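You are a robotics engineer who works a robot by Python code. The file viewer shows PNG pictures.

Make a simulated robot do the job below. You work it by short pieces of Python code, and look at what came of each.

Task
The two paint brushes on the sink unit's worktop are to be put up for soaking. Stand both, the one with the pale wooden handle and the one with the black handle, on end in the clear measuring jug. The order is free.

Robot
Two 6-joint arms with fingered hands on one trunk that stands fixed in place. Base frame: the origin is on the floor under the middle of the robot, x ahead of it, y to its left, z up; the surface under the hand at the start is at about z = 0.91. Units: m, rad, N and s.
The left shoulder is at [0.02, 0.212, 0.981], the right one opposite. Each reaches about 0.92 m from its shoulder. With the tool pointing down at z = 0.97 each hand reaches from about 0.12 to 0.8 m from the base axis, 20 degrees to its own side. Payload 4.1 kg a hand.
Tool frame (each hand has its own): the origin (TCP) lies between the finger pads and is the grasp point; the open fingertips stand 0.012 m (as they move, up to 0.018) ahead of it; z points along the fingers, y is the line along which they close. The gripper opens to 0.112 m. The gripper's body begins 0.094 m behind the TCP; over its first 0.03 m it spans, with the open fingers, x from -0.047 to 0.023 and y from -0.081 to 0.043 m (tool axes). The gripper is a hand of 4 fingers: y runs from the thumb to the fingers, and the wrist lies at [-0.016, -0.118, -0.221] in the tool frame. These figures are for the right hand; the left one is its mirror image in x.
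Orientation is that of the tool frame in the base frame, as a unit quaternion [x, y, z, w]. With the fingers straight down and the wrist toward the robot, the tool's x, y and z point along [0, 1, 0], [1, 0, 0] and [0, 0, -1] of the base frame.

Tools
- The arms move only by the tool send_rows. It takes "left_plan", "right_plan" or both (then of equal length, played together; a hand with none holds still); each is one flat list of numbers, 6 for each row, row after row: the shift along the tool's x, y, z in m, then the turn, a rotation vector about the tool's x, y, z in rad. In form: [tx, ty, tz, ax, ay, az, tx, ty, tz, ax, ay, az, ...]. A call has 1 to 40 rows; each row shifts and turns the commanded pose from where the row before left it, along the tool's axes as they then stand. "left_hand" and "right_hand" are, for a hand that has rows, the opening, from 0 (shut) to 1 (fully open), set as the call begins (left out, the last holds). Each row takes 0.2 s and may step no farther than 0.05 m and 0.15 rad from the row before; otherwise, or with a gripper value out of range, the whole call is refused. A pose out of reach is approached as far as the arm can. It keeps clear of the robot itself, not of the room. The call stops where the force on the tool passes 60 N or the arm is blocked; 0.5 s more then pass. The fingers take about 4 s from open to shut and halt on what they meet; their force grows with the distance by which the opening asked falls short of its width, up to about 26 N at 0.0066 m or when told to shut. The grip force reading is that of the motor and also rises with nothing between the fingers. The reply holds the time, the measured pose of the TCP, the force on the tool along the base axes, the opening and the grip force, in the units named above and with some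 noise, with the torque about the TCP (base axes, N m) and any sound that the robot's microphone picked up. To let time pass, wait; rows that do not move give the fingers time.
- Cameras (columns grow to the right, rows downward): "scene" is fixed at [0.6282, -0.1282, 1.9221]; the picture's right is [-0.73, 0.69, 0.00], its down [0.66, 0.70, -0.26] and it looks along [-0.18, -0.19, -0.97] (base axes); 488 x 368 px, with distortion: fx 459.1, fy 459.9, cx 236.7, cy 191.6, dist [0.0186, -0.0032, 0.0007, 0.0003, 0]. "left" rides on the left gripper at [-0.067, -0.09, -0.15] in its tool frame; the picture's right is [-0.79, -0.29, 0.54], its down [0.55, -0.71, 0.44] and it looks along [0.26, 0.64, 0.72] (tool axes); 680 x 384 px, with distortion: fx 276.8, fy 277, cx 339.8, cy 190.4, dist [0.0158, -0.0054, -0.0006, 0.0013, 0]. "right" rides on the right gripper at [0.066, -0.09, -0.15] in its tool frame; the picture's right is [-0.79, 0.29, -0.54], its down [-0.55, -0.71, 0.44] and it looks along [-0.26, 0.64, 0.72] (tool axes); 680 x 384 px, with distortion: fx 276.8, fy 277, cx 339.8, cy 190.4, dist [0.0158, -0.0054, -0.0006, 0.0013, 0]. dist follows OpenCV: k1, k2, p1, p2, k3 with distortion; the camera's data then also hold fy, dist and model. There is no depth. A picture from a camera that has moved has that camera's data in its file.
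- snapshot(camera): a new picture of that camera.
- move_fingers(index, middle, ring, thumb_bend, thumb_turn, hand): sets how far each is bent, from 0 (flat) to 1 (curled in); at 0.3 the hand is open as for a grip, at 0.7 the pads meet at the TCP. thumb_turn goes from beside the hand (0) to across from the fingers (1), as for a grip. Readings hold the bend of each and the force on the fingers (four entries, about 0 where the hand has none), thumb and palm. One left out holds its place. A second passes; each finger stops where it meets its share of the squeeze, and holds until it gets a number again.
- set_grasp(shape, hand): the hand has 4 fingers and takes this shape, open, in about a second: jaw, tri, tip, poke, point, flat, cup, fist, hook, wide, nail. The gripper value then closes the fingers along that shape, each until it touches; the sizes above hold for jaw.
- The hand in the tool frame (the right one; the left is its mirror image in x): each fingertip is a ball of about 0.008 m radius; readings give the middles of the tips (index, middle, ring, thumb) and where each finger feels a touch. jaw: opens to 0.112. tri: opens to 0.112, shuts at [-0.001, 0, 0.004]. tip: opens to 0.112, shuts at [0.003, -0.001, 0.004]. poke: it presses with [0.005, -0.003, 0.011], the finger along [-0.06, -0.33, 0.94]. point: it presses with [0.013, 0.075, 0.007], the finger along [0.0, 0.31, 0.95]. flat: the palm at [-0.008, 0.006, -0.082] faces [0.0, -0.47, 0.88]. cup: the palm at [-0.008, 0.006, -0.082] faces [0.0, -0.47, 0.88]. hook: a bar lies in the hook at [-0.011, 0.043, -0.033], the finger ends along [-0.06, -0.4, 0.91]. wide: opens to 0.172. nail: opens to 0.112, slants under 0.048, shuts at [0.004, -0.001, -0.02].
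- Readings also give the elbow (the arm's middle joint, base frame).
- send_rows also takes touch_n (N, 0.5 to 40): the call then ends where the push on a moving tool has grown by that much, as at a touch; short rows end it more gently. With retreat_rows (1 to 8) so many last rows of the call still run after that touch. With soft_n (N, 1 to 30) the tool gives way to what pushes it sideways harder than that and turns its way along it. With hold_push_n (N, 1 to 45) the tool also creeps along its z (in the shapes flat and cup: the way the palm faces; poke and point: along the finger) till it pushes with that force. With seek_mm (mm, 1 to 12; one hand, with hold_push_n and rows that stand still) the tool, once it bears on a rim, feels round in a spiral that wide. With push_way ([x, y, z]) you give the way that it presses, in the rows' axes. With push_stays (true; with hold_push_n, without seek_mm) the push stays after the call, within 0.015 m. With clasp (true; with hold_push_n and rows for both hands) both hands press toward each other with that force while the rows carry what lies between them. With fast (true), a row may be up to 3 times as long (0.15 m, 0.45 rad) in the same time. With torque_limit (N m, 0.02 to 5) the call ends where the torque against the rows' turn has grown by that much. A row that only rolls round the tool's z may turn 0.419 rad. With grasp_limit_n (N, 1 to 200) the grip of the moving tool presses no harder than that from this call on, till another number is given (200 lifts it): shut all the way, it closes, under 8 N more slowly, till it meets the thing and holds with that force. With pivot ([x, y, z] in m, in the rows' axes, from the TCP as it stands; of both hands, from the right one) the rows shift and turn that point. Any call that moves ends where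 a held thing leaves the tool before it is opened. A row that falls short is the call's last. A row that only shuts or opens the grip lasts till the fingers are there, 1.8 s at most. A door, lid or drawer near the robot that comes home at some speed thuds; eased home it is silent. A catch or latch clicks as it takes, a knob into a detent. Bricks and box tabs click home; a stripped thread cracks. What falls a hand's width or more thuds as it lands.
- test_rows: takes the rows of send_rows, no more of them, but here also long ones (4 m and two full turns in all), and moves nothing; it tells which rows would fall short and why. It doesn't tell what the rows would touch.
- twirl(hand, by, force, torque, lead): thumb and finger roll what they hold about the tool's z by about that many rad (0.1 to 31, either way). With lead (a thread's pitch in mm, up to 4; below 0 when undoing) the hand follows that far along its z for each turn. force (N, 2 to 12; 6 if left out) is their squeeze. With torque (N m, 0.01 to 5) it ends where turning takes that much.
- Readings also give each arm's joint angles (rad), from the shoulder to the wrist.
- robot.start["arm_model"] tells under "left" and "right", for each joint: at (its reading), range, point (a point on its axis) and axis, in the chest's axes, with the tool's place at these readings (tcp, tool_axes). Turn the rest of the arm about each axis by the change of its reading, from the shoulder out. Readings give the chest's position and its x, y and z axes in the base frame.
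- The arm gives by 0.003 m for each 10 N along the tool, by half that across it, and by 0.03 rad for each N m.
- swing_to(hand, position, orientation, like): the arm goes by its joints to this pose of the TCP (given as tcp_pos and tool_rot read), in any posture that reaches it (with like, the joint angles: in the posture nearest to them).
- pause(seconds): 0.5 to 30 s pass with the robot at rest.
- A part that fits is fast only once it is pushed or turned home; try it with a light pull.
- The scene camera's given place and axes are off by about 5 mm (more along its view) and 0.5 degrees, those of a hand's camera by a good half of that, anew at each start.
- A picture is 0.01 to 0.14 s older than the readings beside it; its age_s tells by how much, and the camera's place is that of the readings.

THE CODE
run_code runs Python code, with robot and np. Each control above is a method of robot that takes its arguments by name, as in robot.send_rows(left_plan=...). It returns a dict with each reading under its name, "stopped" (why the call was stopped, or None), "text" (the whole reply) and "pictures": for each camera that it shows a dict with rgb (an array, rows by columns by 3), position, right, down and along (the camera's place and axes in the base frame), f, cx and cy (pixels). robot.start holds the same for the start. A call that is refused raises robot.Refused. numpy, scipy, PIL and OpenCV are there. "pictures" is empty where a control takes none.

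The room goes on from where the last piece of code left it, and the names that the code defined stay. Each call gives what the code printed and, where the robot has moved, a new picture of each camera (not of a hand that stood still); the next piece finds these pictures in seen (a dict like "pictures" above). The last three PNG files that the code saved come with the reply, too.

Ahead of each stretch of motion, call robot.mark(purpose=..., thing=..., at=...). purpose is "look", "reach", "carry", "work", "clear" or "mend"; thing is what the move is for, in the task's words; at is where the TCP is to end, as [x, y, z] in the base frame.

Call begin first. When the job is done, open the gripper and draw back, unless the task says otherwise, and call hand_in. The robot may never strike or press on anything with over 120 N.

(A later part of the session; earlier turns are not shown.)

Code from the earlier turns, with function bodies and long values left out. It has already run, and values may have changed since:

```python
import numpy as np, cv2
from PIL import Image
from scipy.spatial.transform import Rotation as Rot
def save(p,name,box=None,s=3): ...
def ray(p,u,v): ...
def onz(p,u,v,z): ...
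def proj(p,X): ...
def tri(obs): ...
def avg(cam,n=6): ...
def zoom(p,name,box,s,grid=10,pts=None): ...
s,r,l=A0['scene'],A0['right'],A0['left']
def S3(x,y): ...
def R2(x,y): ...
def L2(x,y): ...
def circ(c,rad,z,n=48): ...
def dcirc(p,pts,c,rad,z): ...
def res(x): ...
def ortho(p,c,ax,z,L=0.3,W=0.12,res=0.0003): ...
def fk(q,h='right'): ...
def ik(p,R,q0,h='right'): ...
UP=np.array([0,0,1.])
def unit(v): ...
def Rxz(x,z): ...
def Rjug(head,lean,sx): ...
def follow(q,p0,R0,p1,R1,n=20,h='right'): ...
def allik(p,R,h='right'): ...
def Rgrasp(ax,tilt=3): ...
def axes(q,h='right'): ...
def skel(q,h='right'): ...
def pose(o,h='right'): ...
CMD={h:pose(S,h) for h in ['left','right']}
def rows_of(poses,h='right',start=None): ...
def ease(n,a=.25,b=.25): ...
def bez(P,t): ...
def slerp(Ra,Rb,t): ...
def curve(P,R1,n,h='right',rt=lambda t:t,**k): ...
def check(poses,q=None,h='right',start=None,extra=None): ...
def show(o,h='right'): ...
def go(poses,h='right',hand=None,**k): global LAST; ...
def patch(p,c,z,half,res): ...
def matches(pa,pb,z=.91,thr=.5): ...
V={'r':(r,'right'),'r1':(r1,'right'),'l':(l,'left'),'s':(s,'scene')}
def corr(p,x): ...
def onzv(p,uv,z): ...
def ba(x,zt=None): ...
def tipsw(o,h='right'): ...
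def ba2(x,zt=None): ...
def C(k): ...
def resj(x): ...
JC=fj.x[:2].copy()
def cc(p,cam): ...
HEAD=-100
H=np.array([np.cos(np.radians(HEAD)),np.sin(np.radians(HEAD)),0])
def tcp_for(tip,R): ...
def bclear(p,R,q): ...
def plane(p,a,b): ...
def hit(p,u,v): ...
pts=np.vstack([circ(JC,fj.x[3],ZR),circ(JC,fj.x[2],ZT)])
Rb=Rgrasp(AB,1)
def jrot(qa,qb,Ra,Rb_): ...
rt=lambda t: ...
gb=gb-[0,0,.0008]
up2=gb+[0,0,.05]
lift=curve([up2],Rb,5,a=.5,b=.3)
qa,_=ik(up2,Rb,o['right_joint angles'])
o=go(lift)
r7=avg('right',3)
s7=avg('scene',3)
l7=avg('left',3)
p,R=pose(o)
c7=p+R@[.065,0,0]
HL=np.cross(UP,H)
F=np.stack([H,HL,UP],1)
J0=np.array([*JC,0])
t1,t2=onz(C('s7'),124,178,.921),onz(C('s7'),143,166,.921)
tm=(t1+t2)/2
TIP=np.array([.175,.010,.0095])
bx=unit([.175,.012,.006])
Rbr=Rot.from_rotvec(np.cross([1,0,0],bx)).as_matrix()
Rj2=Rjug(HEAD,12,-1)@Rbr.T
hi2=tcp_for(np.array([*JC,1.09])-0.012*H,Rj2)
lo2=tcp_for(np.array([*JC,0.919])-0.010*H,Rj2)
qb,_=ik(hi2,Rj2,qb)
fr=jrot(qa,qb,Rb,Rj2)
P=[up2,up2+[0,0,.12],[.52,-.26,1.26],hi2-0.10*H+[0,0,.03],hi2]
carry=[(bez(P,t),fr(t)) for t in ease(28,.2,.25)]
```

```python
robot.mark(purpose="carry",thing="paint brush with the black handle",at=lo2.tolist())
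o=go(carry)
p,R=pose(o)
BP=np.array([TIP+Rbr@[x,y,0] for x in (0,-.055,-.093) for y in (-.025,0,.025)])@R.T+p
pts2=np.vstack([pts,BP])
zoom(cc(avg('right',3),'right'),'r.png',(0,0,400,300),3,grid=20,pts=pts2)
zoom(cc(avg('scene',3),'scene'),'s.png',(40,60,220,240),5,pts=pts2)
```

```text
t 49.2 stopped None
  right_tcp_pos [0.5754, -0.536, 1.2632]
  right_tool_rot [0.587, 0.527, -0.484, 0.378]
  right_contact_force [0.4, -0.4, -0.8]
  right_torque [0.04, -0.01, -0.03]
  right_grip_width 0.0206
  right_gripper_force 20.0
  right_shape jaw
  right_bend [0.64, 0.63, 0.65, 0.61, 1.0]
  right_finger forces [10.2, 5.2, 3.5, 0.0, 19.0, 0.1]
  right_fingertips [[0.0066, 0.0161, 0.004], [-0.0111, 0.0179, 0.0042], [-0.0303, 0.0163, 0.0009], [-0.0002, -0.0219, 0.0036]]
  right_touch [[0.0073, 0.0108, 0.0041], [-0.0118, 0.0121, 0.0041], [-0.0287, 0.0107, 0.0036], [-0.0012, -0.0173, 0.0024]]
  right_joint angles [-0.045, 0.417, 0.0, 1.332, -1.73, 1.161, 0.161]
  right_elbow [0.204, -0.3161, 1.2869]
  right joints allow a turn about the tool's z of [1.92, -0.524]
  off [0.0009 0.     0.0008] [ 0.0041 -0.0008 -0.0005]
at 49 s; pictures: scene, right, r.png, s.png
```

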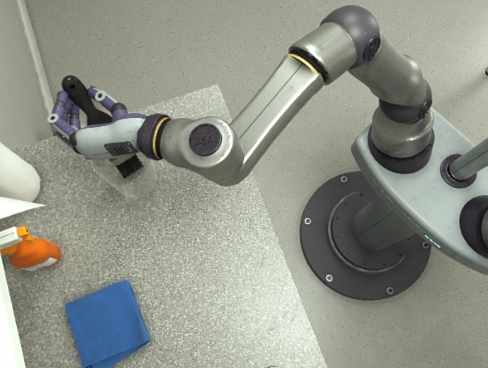

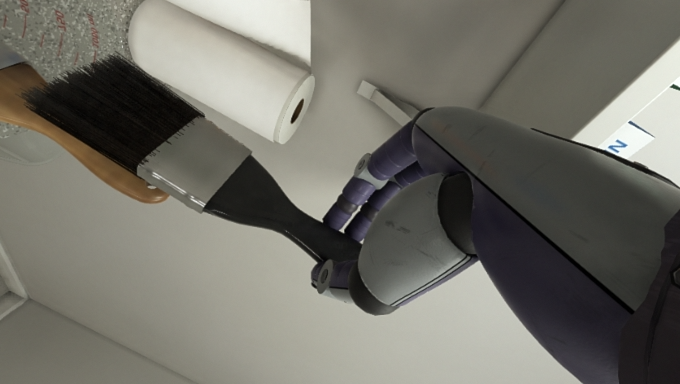

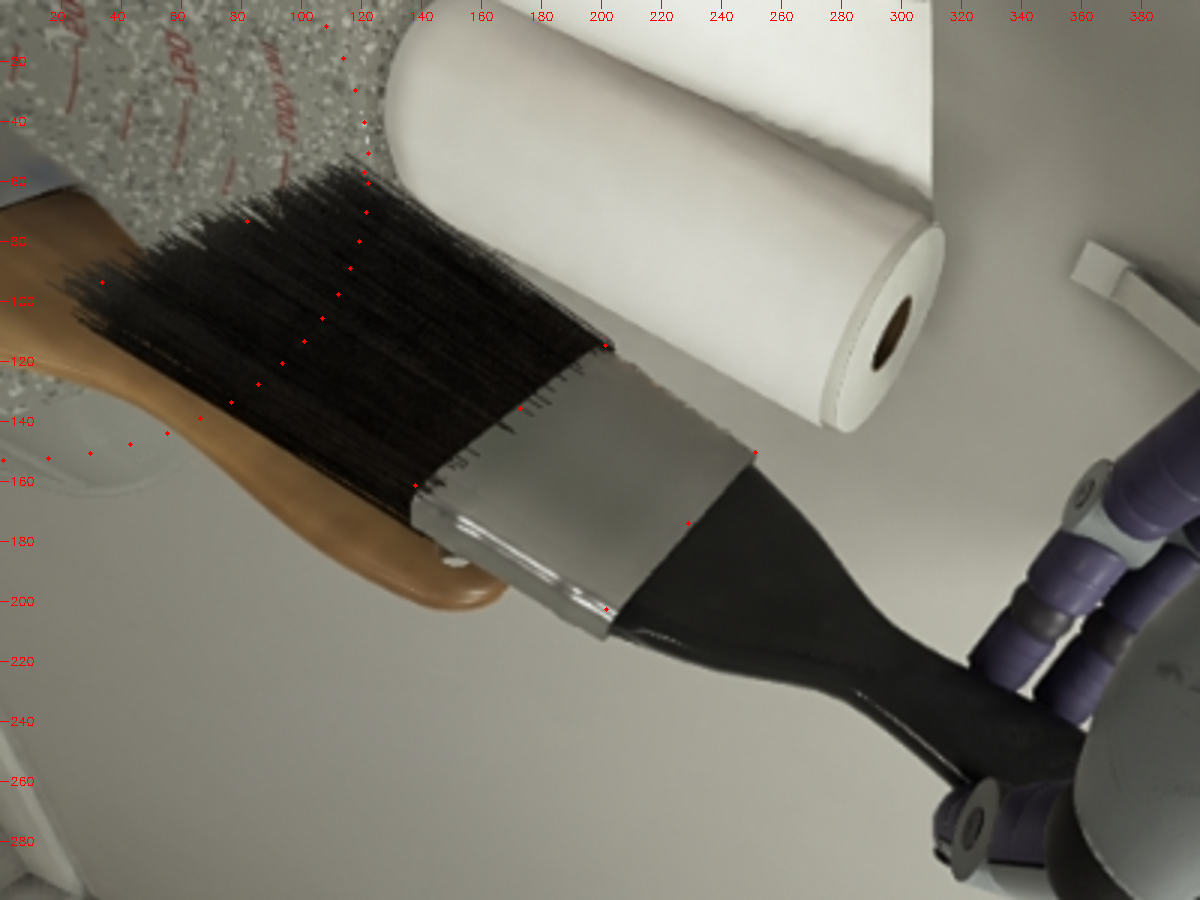

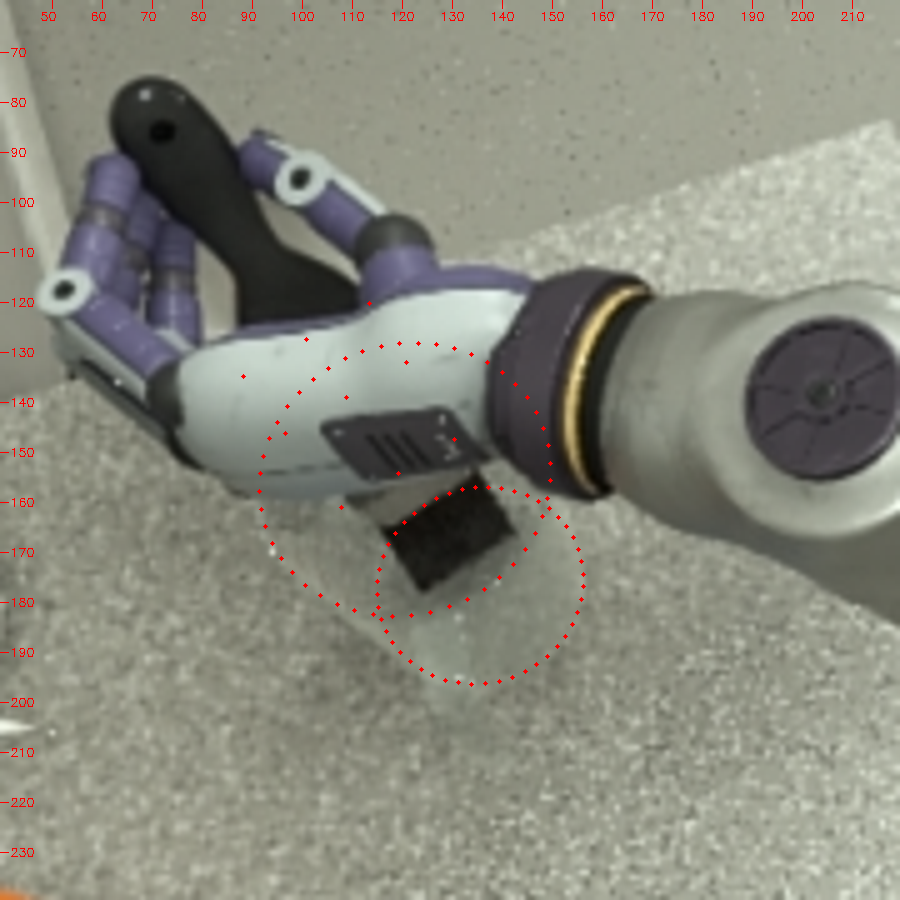

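```python
TIP=np.array([.176,.009,.0095])
Rj3=Rjug(HEAD,13.5,-1)@Rbr.T
lo2=tcp_for(np.array([*JC,0.919])-0.007*H-0.001*HL,Rj3)
robot.mark(purpose="carry",thing="paint brush with the black handle",at=lo2.tolist())
o=go(curve([lo2+[0,0,.015]],Rj3,11))
if not o['stopped'] and np.linalg.norm(o['right_contact_force'])<3:
    o=go([(lo2+[0,0,z],Rj3) for z in (.011,.007,.004,.002,0,-.002,-.004,-.006,-.008)],touch_n=1.5)
zoom(cc(avg('right',3),'right'),'r.png',(0,0,420,340),3,grid=20,pts=pts)
zoom(cc(avg('scene',3),'scene'),'s.png',(60,90,190,220),7,pts=pts)
print(lo2)
```

```text
t 52.0 stopped None
  right_tcp_pos [0.5731, -0.5466, 1.108]
  right_tool_rot [0.59, 0.533, -0.479, 0.372]
  right_contact_force [-0.4, -0.4, -0.5]
  right_torque [0.0, 0.0, 0.02]
  right_grip_width 0.0206
  right_gripper_force 19.6
  right_shape jaw
  right_bend [0.64, 0.63, 0.65, 0.61, 1.0]
  right_finger forces [10.2, 5.2, 3.5, 0.0, 19.0, 0.1]
  right_fingertips [[0.0066, 0.0161, 0.004], [-0.0111, 0.0179, 0.0042], [-0.0303, 0.0163, 0.0009], [-0.0002, -0.0219, 0.0036]]
  right_touch [[0.0067, 0.0102, 0.0043], [-0.0116, 0.0122, 0.0045], [-0.0296, 0.0101, 0.0032], [-0.001, -0.0169, 0.003]]
  right_joint angles [0.12, 0.442, 0.0, 1.744, -1.99, 1.129, 0.67]
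  right_elbow [0.2107, -0.3411, 1.2733]
  right joints allow a turn about the tool's z of [1.396, -1.222]
  off [ 0.0003 -0.001   0.0016] [-0.0012  0.0058  0.0015]
t 54.6 stopped stopped in row 9 (right hand): the force on the tool changed by as much as was asked; the commanded pose now lies on the row's line, as far along as the tool got
  right_tcp_pos [0.5731, -0.546, 1.086]
  right_tool_rot [0.59, 0.533, -0.478, 0.373]
  right_contact_force [0.0, -0.2, 0.5]
  right_torque [-0.02, 0.0, 0.03]
  right_grip_width 0.0206
  right_gripper_force 20.0
  right_shape jaw
  right_bend [0.64, 0.63, 0.65, 0.61, 1.0]
  right_finger forces [10.1, 5.2, 3.5, 0.0, 19.2, 0.0]
  right_fingertips [[0.0066, 0.0161, 0.004], [-0.0111, 0.0179, 0.0042], [-0.0303, 0.0163, 0.0009], [-0.0002, -0.0219, 0.0036]]
  right_touch [[0.0071, 0.0109, 0.0046], [-0.0106, 0.0121, 0.0044], [-0.0286, 0.0105, 0.004], [-0.0009, -0.017, 0.0025]]
  right_joint angles [0.14, 0.463, 0.0, 1.782, -2.03, 1.14, 0.737]
  right_elbow [0.2153, -0.3451, 1.2696]
  right joints allow a turn about the tool's z of [1.396, -1.396]
  off [ 0.0003 -0.0004  0.0026] [-0.0014  0.0035  0.0032]
[ 0.5728 -0.5456  1.0914]
at 55 s; pictures: scene, right, r.png, s.png
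```

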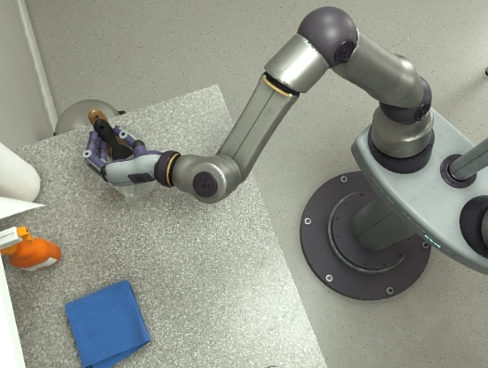

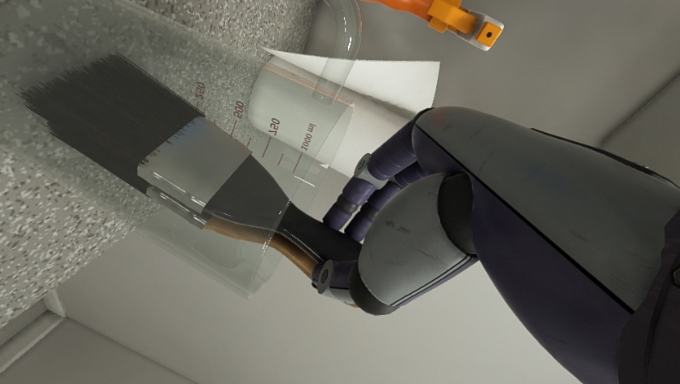

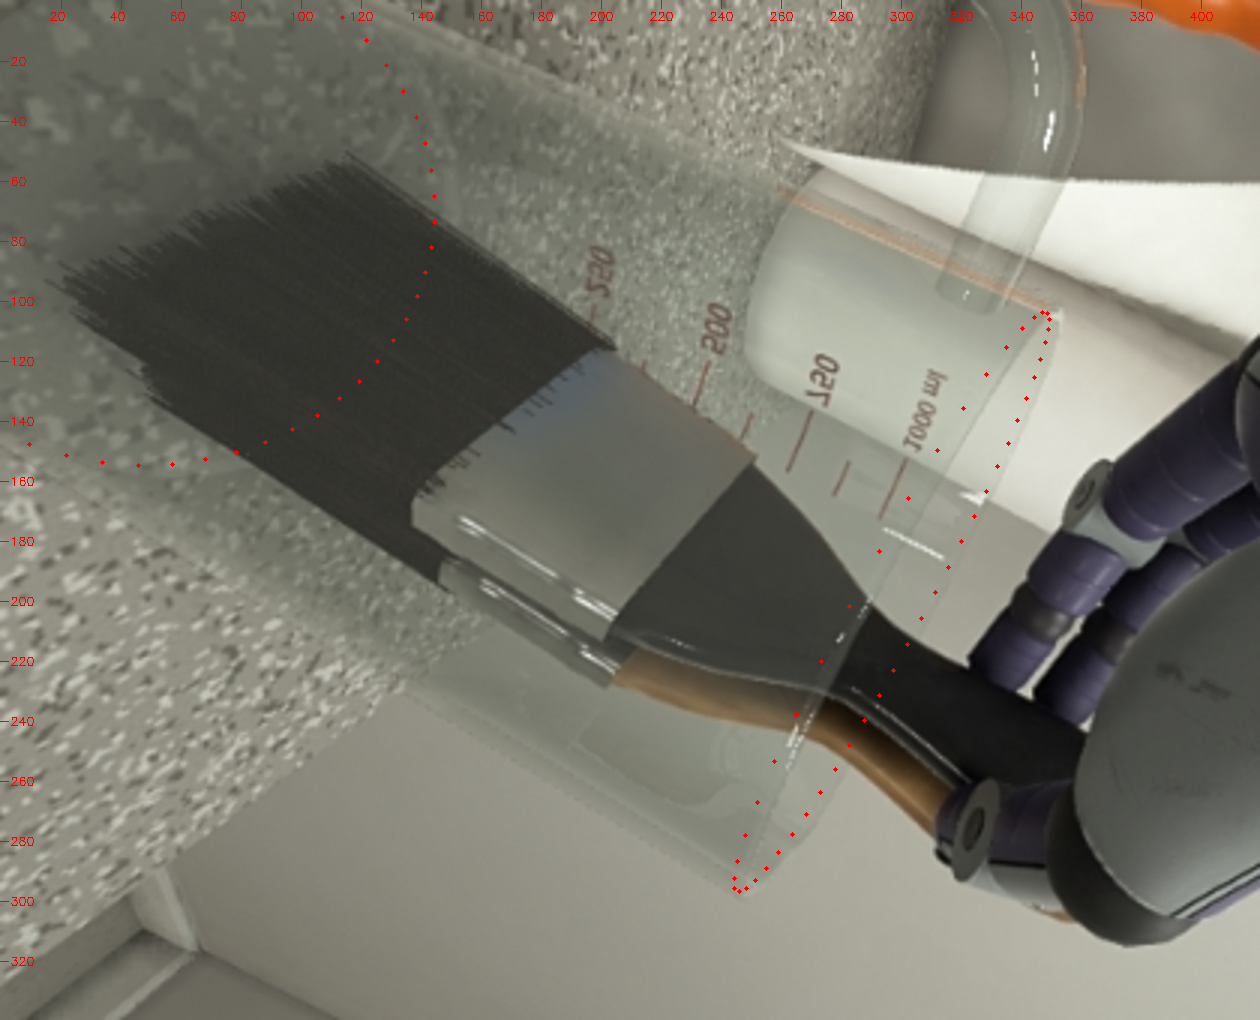

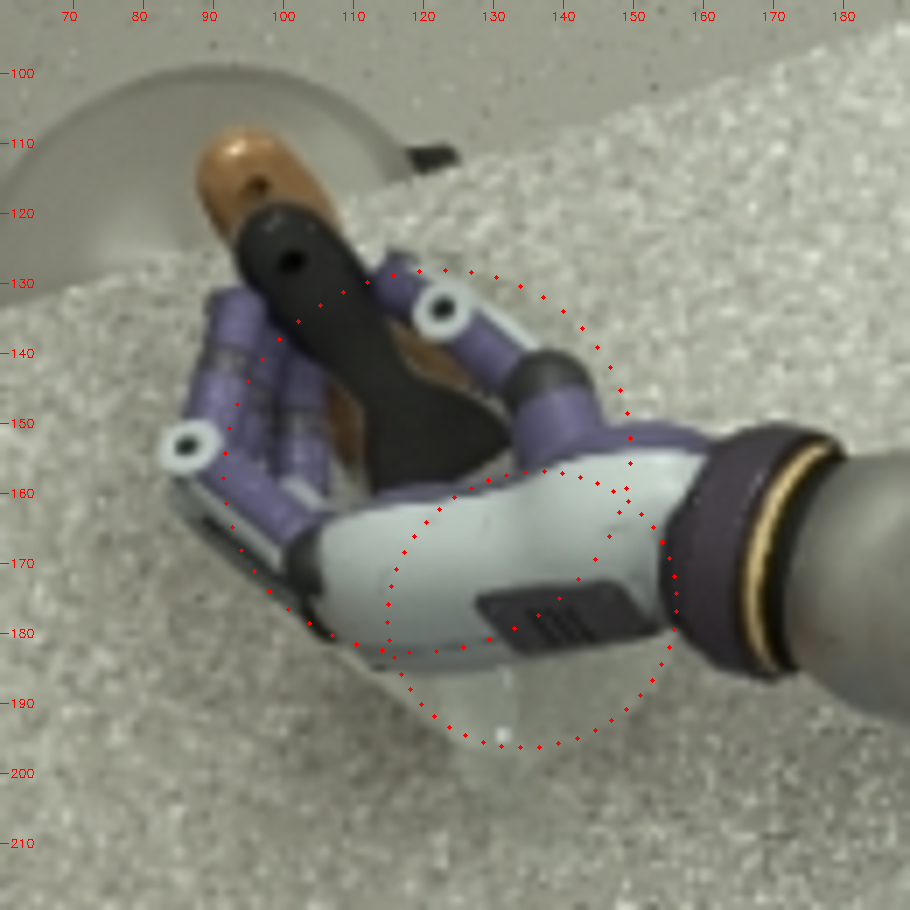

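```python
pl=np.array([lo2[0],lo2[1],1.0845]);CMD['right']=(pl,Rj3)
end=pl-0.19*H+[-.05,0,.09]
robot.mark(purpose="clear",thing="paint brush with the black handle",at=end.tolist())
o=go([CMD['right']],hand=0.5)
if max(o['right_finger forces'])<0.6 and o['right_grip_width']>0.045:
    o=go(curve([pl-0.11*Rj3[:,2]+[0,0,.015],end],Rj3,12,a=.35,b=.3))
s8=avg('scene',4)
zoom(cc(s8,'scene'),'s.png',(60,90,190,220),7,pts=pts)
zoom(cc(avg('right',3),'right'),'r.png',(0,60,420,384),3,grid=20)
```

```text
t 56.1 stopped None
  right_tcp_pos [0.5731, -0.546, 1.086]
  right_tool_rot [0.59, 0.533, -0.478, 0.373]
  right_contact_force [-0.4, 0.2, -1.3]
  right_mean force [-0.17, -0.01, -0.02]
  right_torque [0.0, -0.01, -0.01]
  right_grip_width 0.0554
  right_gripper_force 0.1
  right_shape jaw
  right_bend [0.5, 0.5, 0.5, 0.51, 1.0]
  right_finger forces [0.0, 0.0, 0.0, 0.0, 0.0, 0.0]
  right_fingertips [[0.0091, 0.0348, 0.0042], [-0.011, 0.0363, 0.0042], [-0.0319, 0.0363, 0.0], [0.0002, -0.0375, 0.0023]]
  right_joint angles [0.14, 0.463, 0.0, 1.782, -2.028, 1.14, 0.735]
  right_elbow [0.2153, -0.3451, 1.2696]
  right joints allow a turn about the tool's z of [1.396, -1.396]
  off [ 0.0003 -0.0004  0.0015] [-0.0014  0.0035  0.0032]
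t 58.9 stopped None
  right_tcp_pos [0.5555, -0.3596, 1.1787]
  right_tool_rot [0.59, 0.533, -0.478, 0.373]
  right_contact_force [-0.3, 0.0, 0.4]
  right_torque [-0.01, 0.01, 0.03]
  right_grip_width 0.0554
  right_gripper_force 0.0
  right_shape jaw
  right_bend [0.5, 0.5, 0.5, 0.51, 1.0]
  right_finger forces [0.1, 0.0, 0.0, 0.1, 0.1, 0.0]
  right_fingertips [[0.0091, 0.0348, 0.0042], [-0.011, 0.0363, 0.0042], [-0.0319, 0.0363, 0.0], [0.0002, -0.0375, 0.0023]]
  right_joint angles [-0.337, 0.466, 0.0, 1.712, -1.695, 1.487, 0.56]
  right_elbow [0.2078, -0.2541, 1.3034]
  right joints allow a turn about the tool's z of [0.873, -1.222]
  off [-0.0003 -0.0011  0.0042] [-0.0014  0.0035  0.0032]
at 59 s; pictures: scene, right, s.png, r.png
```

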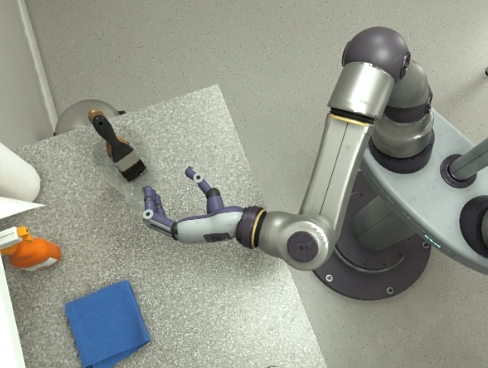

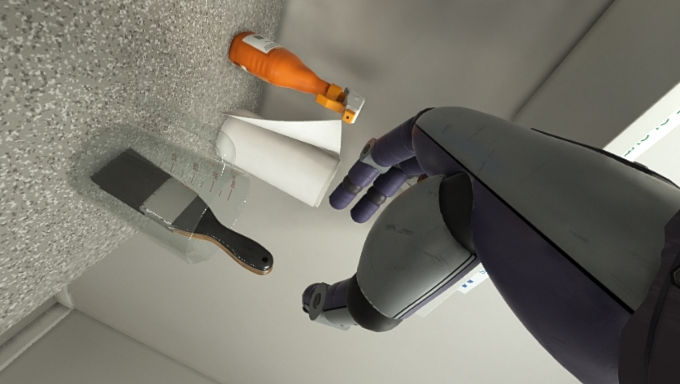

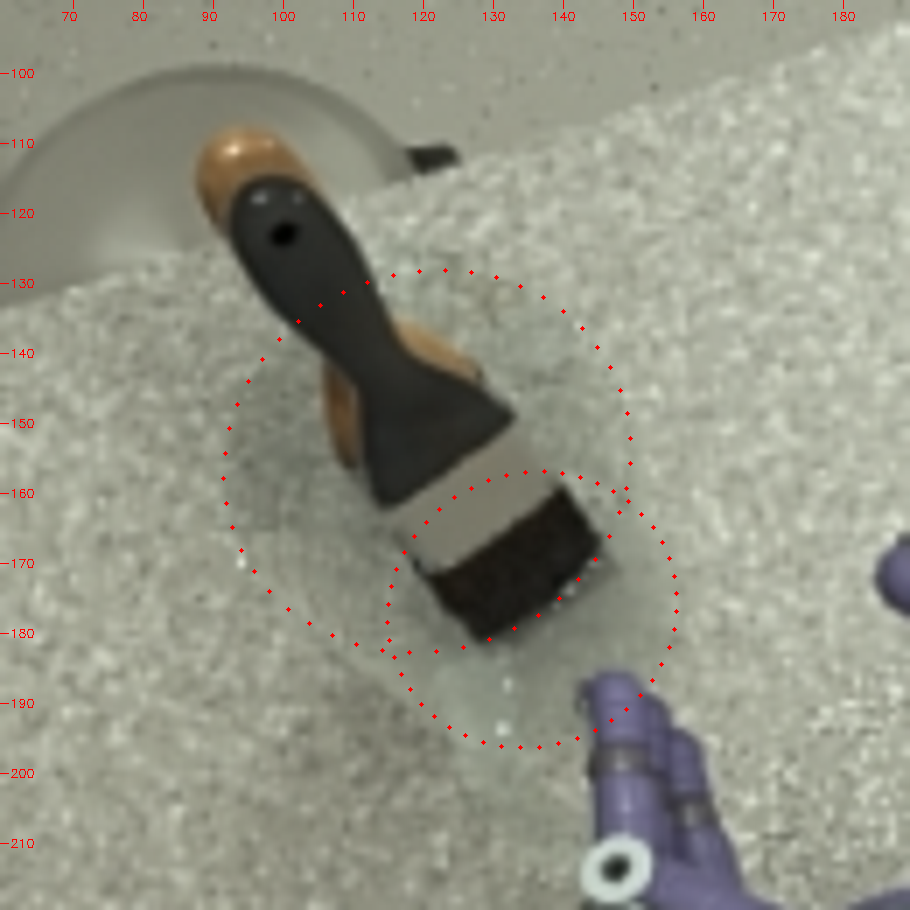

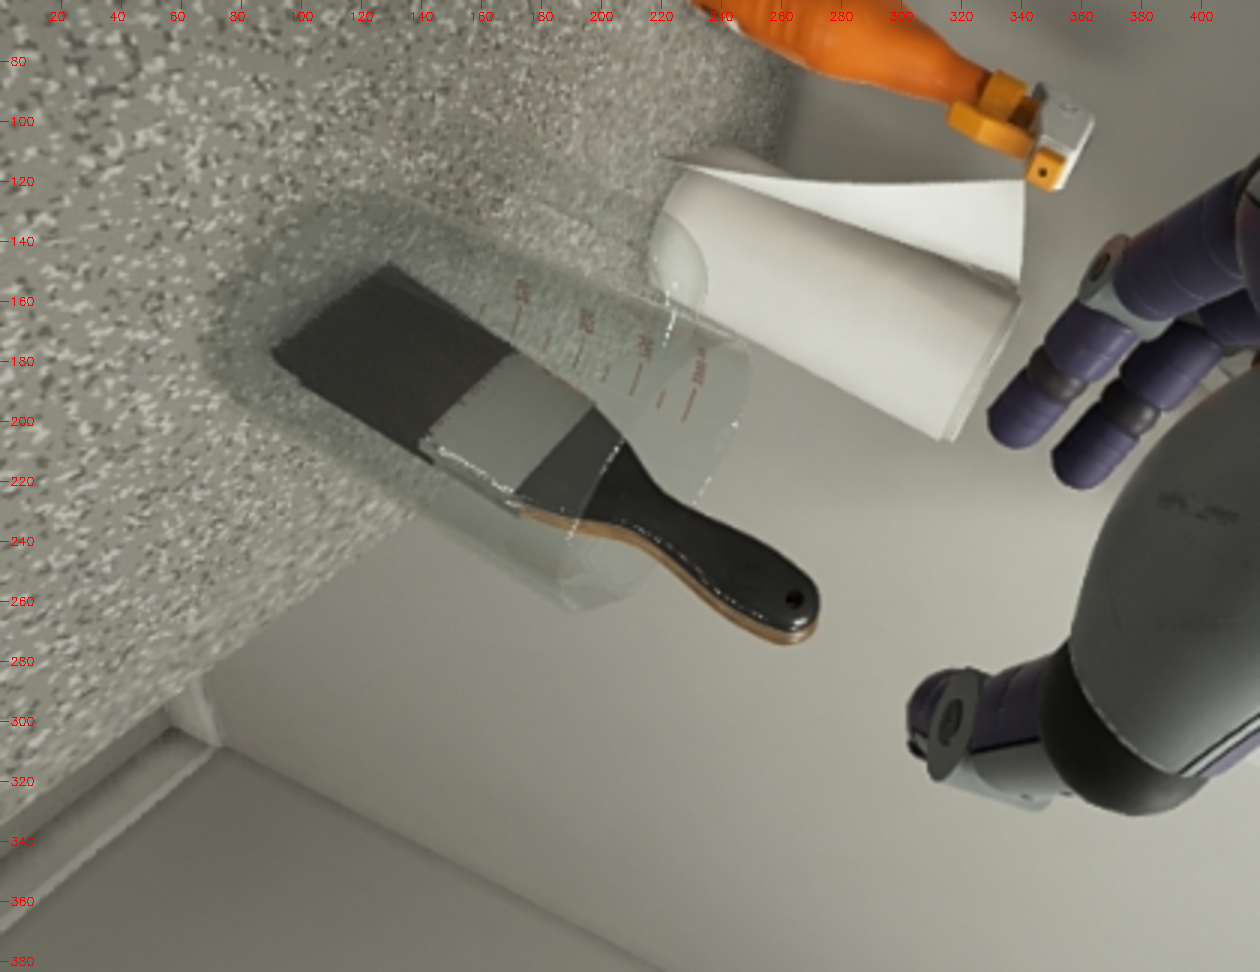

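```python
a=avg('right',3)
o=robot.pause(seconds=2)
b=avg('right',3);s9=avg('scene',3)
g=lambda p:cv2.cvtColor(p['rgb'],cv2.COLOR_RGB2GRAY).astype(np.float32)[215:290,205:290]
print('handle shift px',cv2.phaseCorrelate(g(a),g(b)))
hb=tri([(cc(s9,'scene'),100,123),(cc(b,'right'),264.5,259)]);tb=onz(cc(b,'right'),110,162,.919)
print(hb,tb,'lean',np.degrees(np.arccos(unit(hb[0]-tb)[2])))
Image.fromarray(np.hstack([s['rgb'],s9['rgb']])).resize((1464,552)).save('s.png')
```

```text
handle shift px ((0.03718657426228589, 0.5864008323941192), 1.03655236420808)
(array([ 0.5669, -0.5632,  1.1183]), [0.0, 0.0]) [ 0.5711 -0.5026  0.919 ] lean 16.945785255515013
at 61 s; pictures: scene, s.png
```

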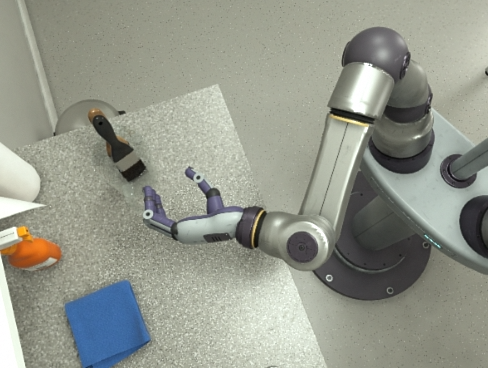

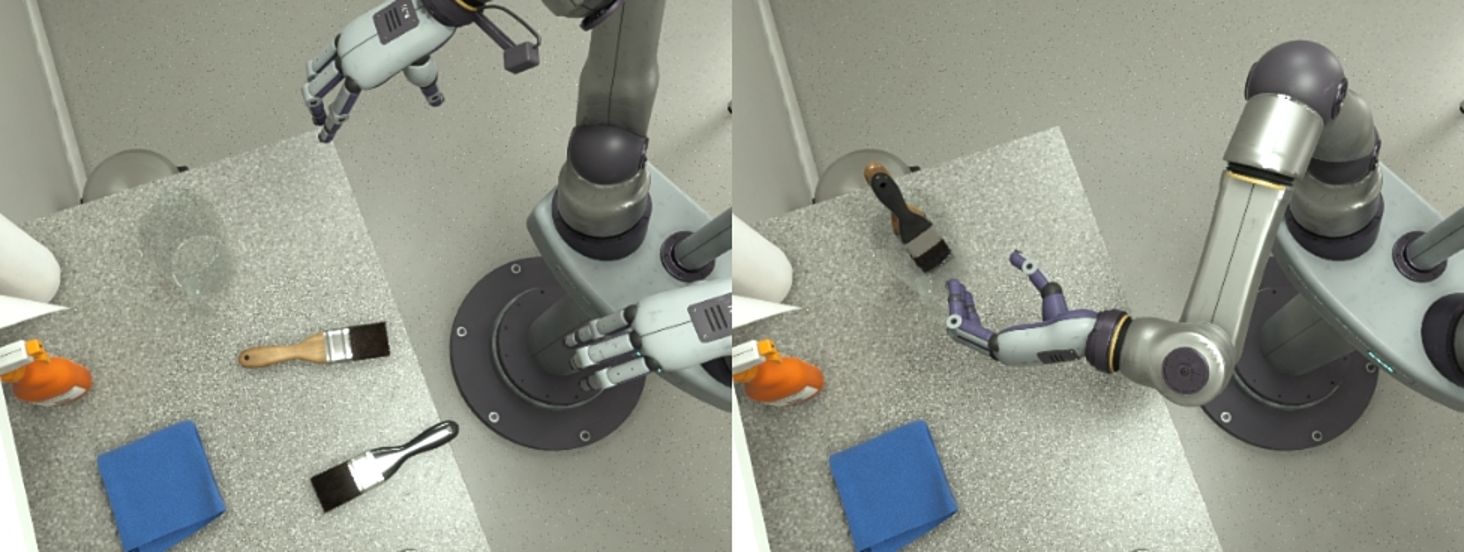

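Request:
hand_in()

```text
Handed in.
```

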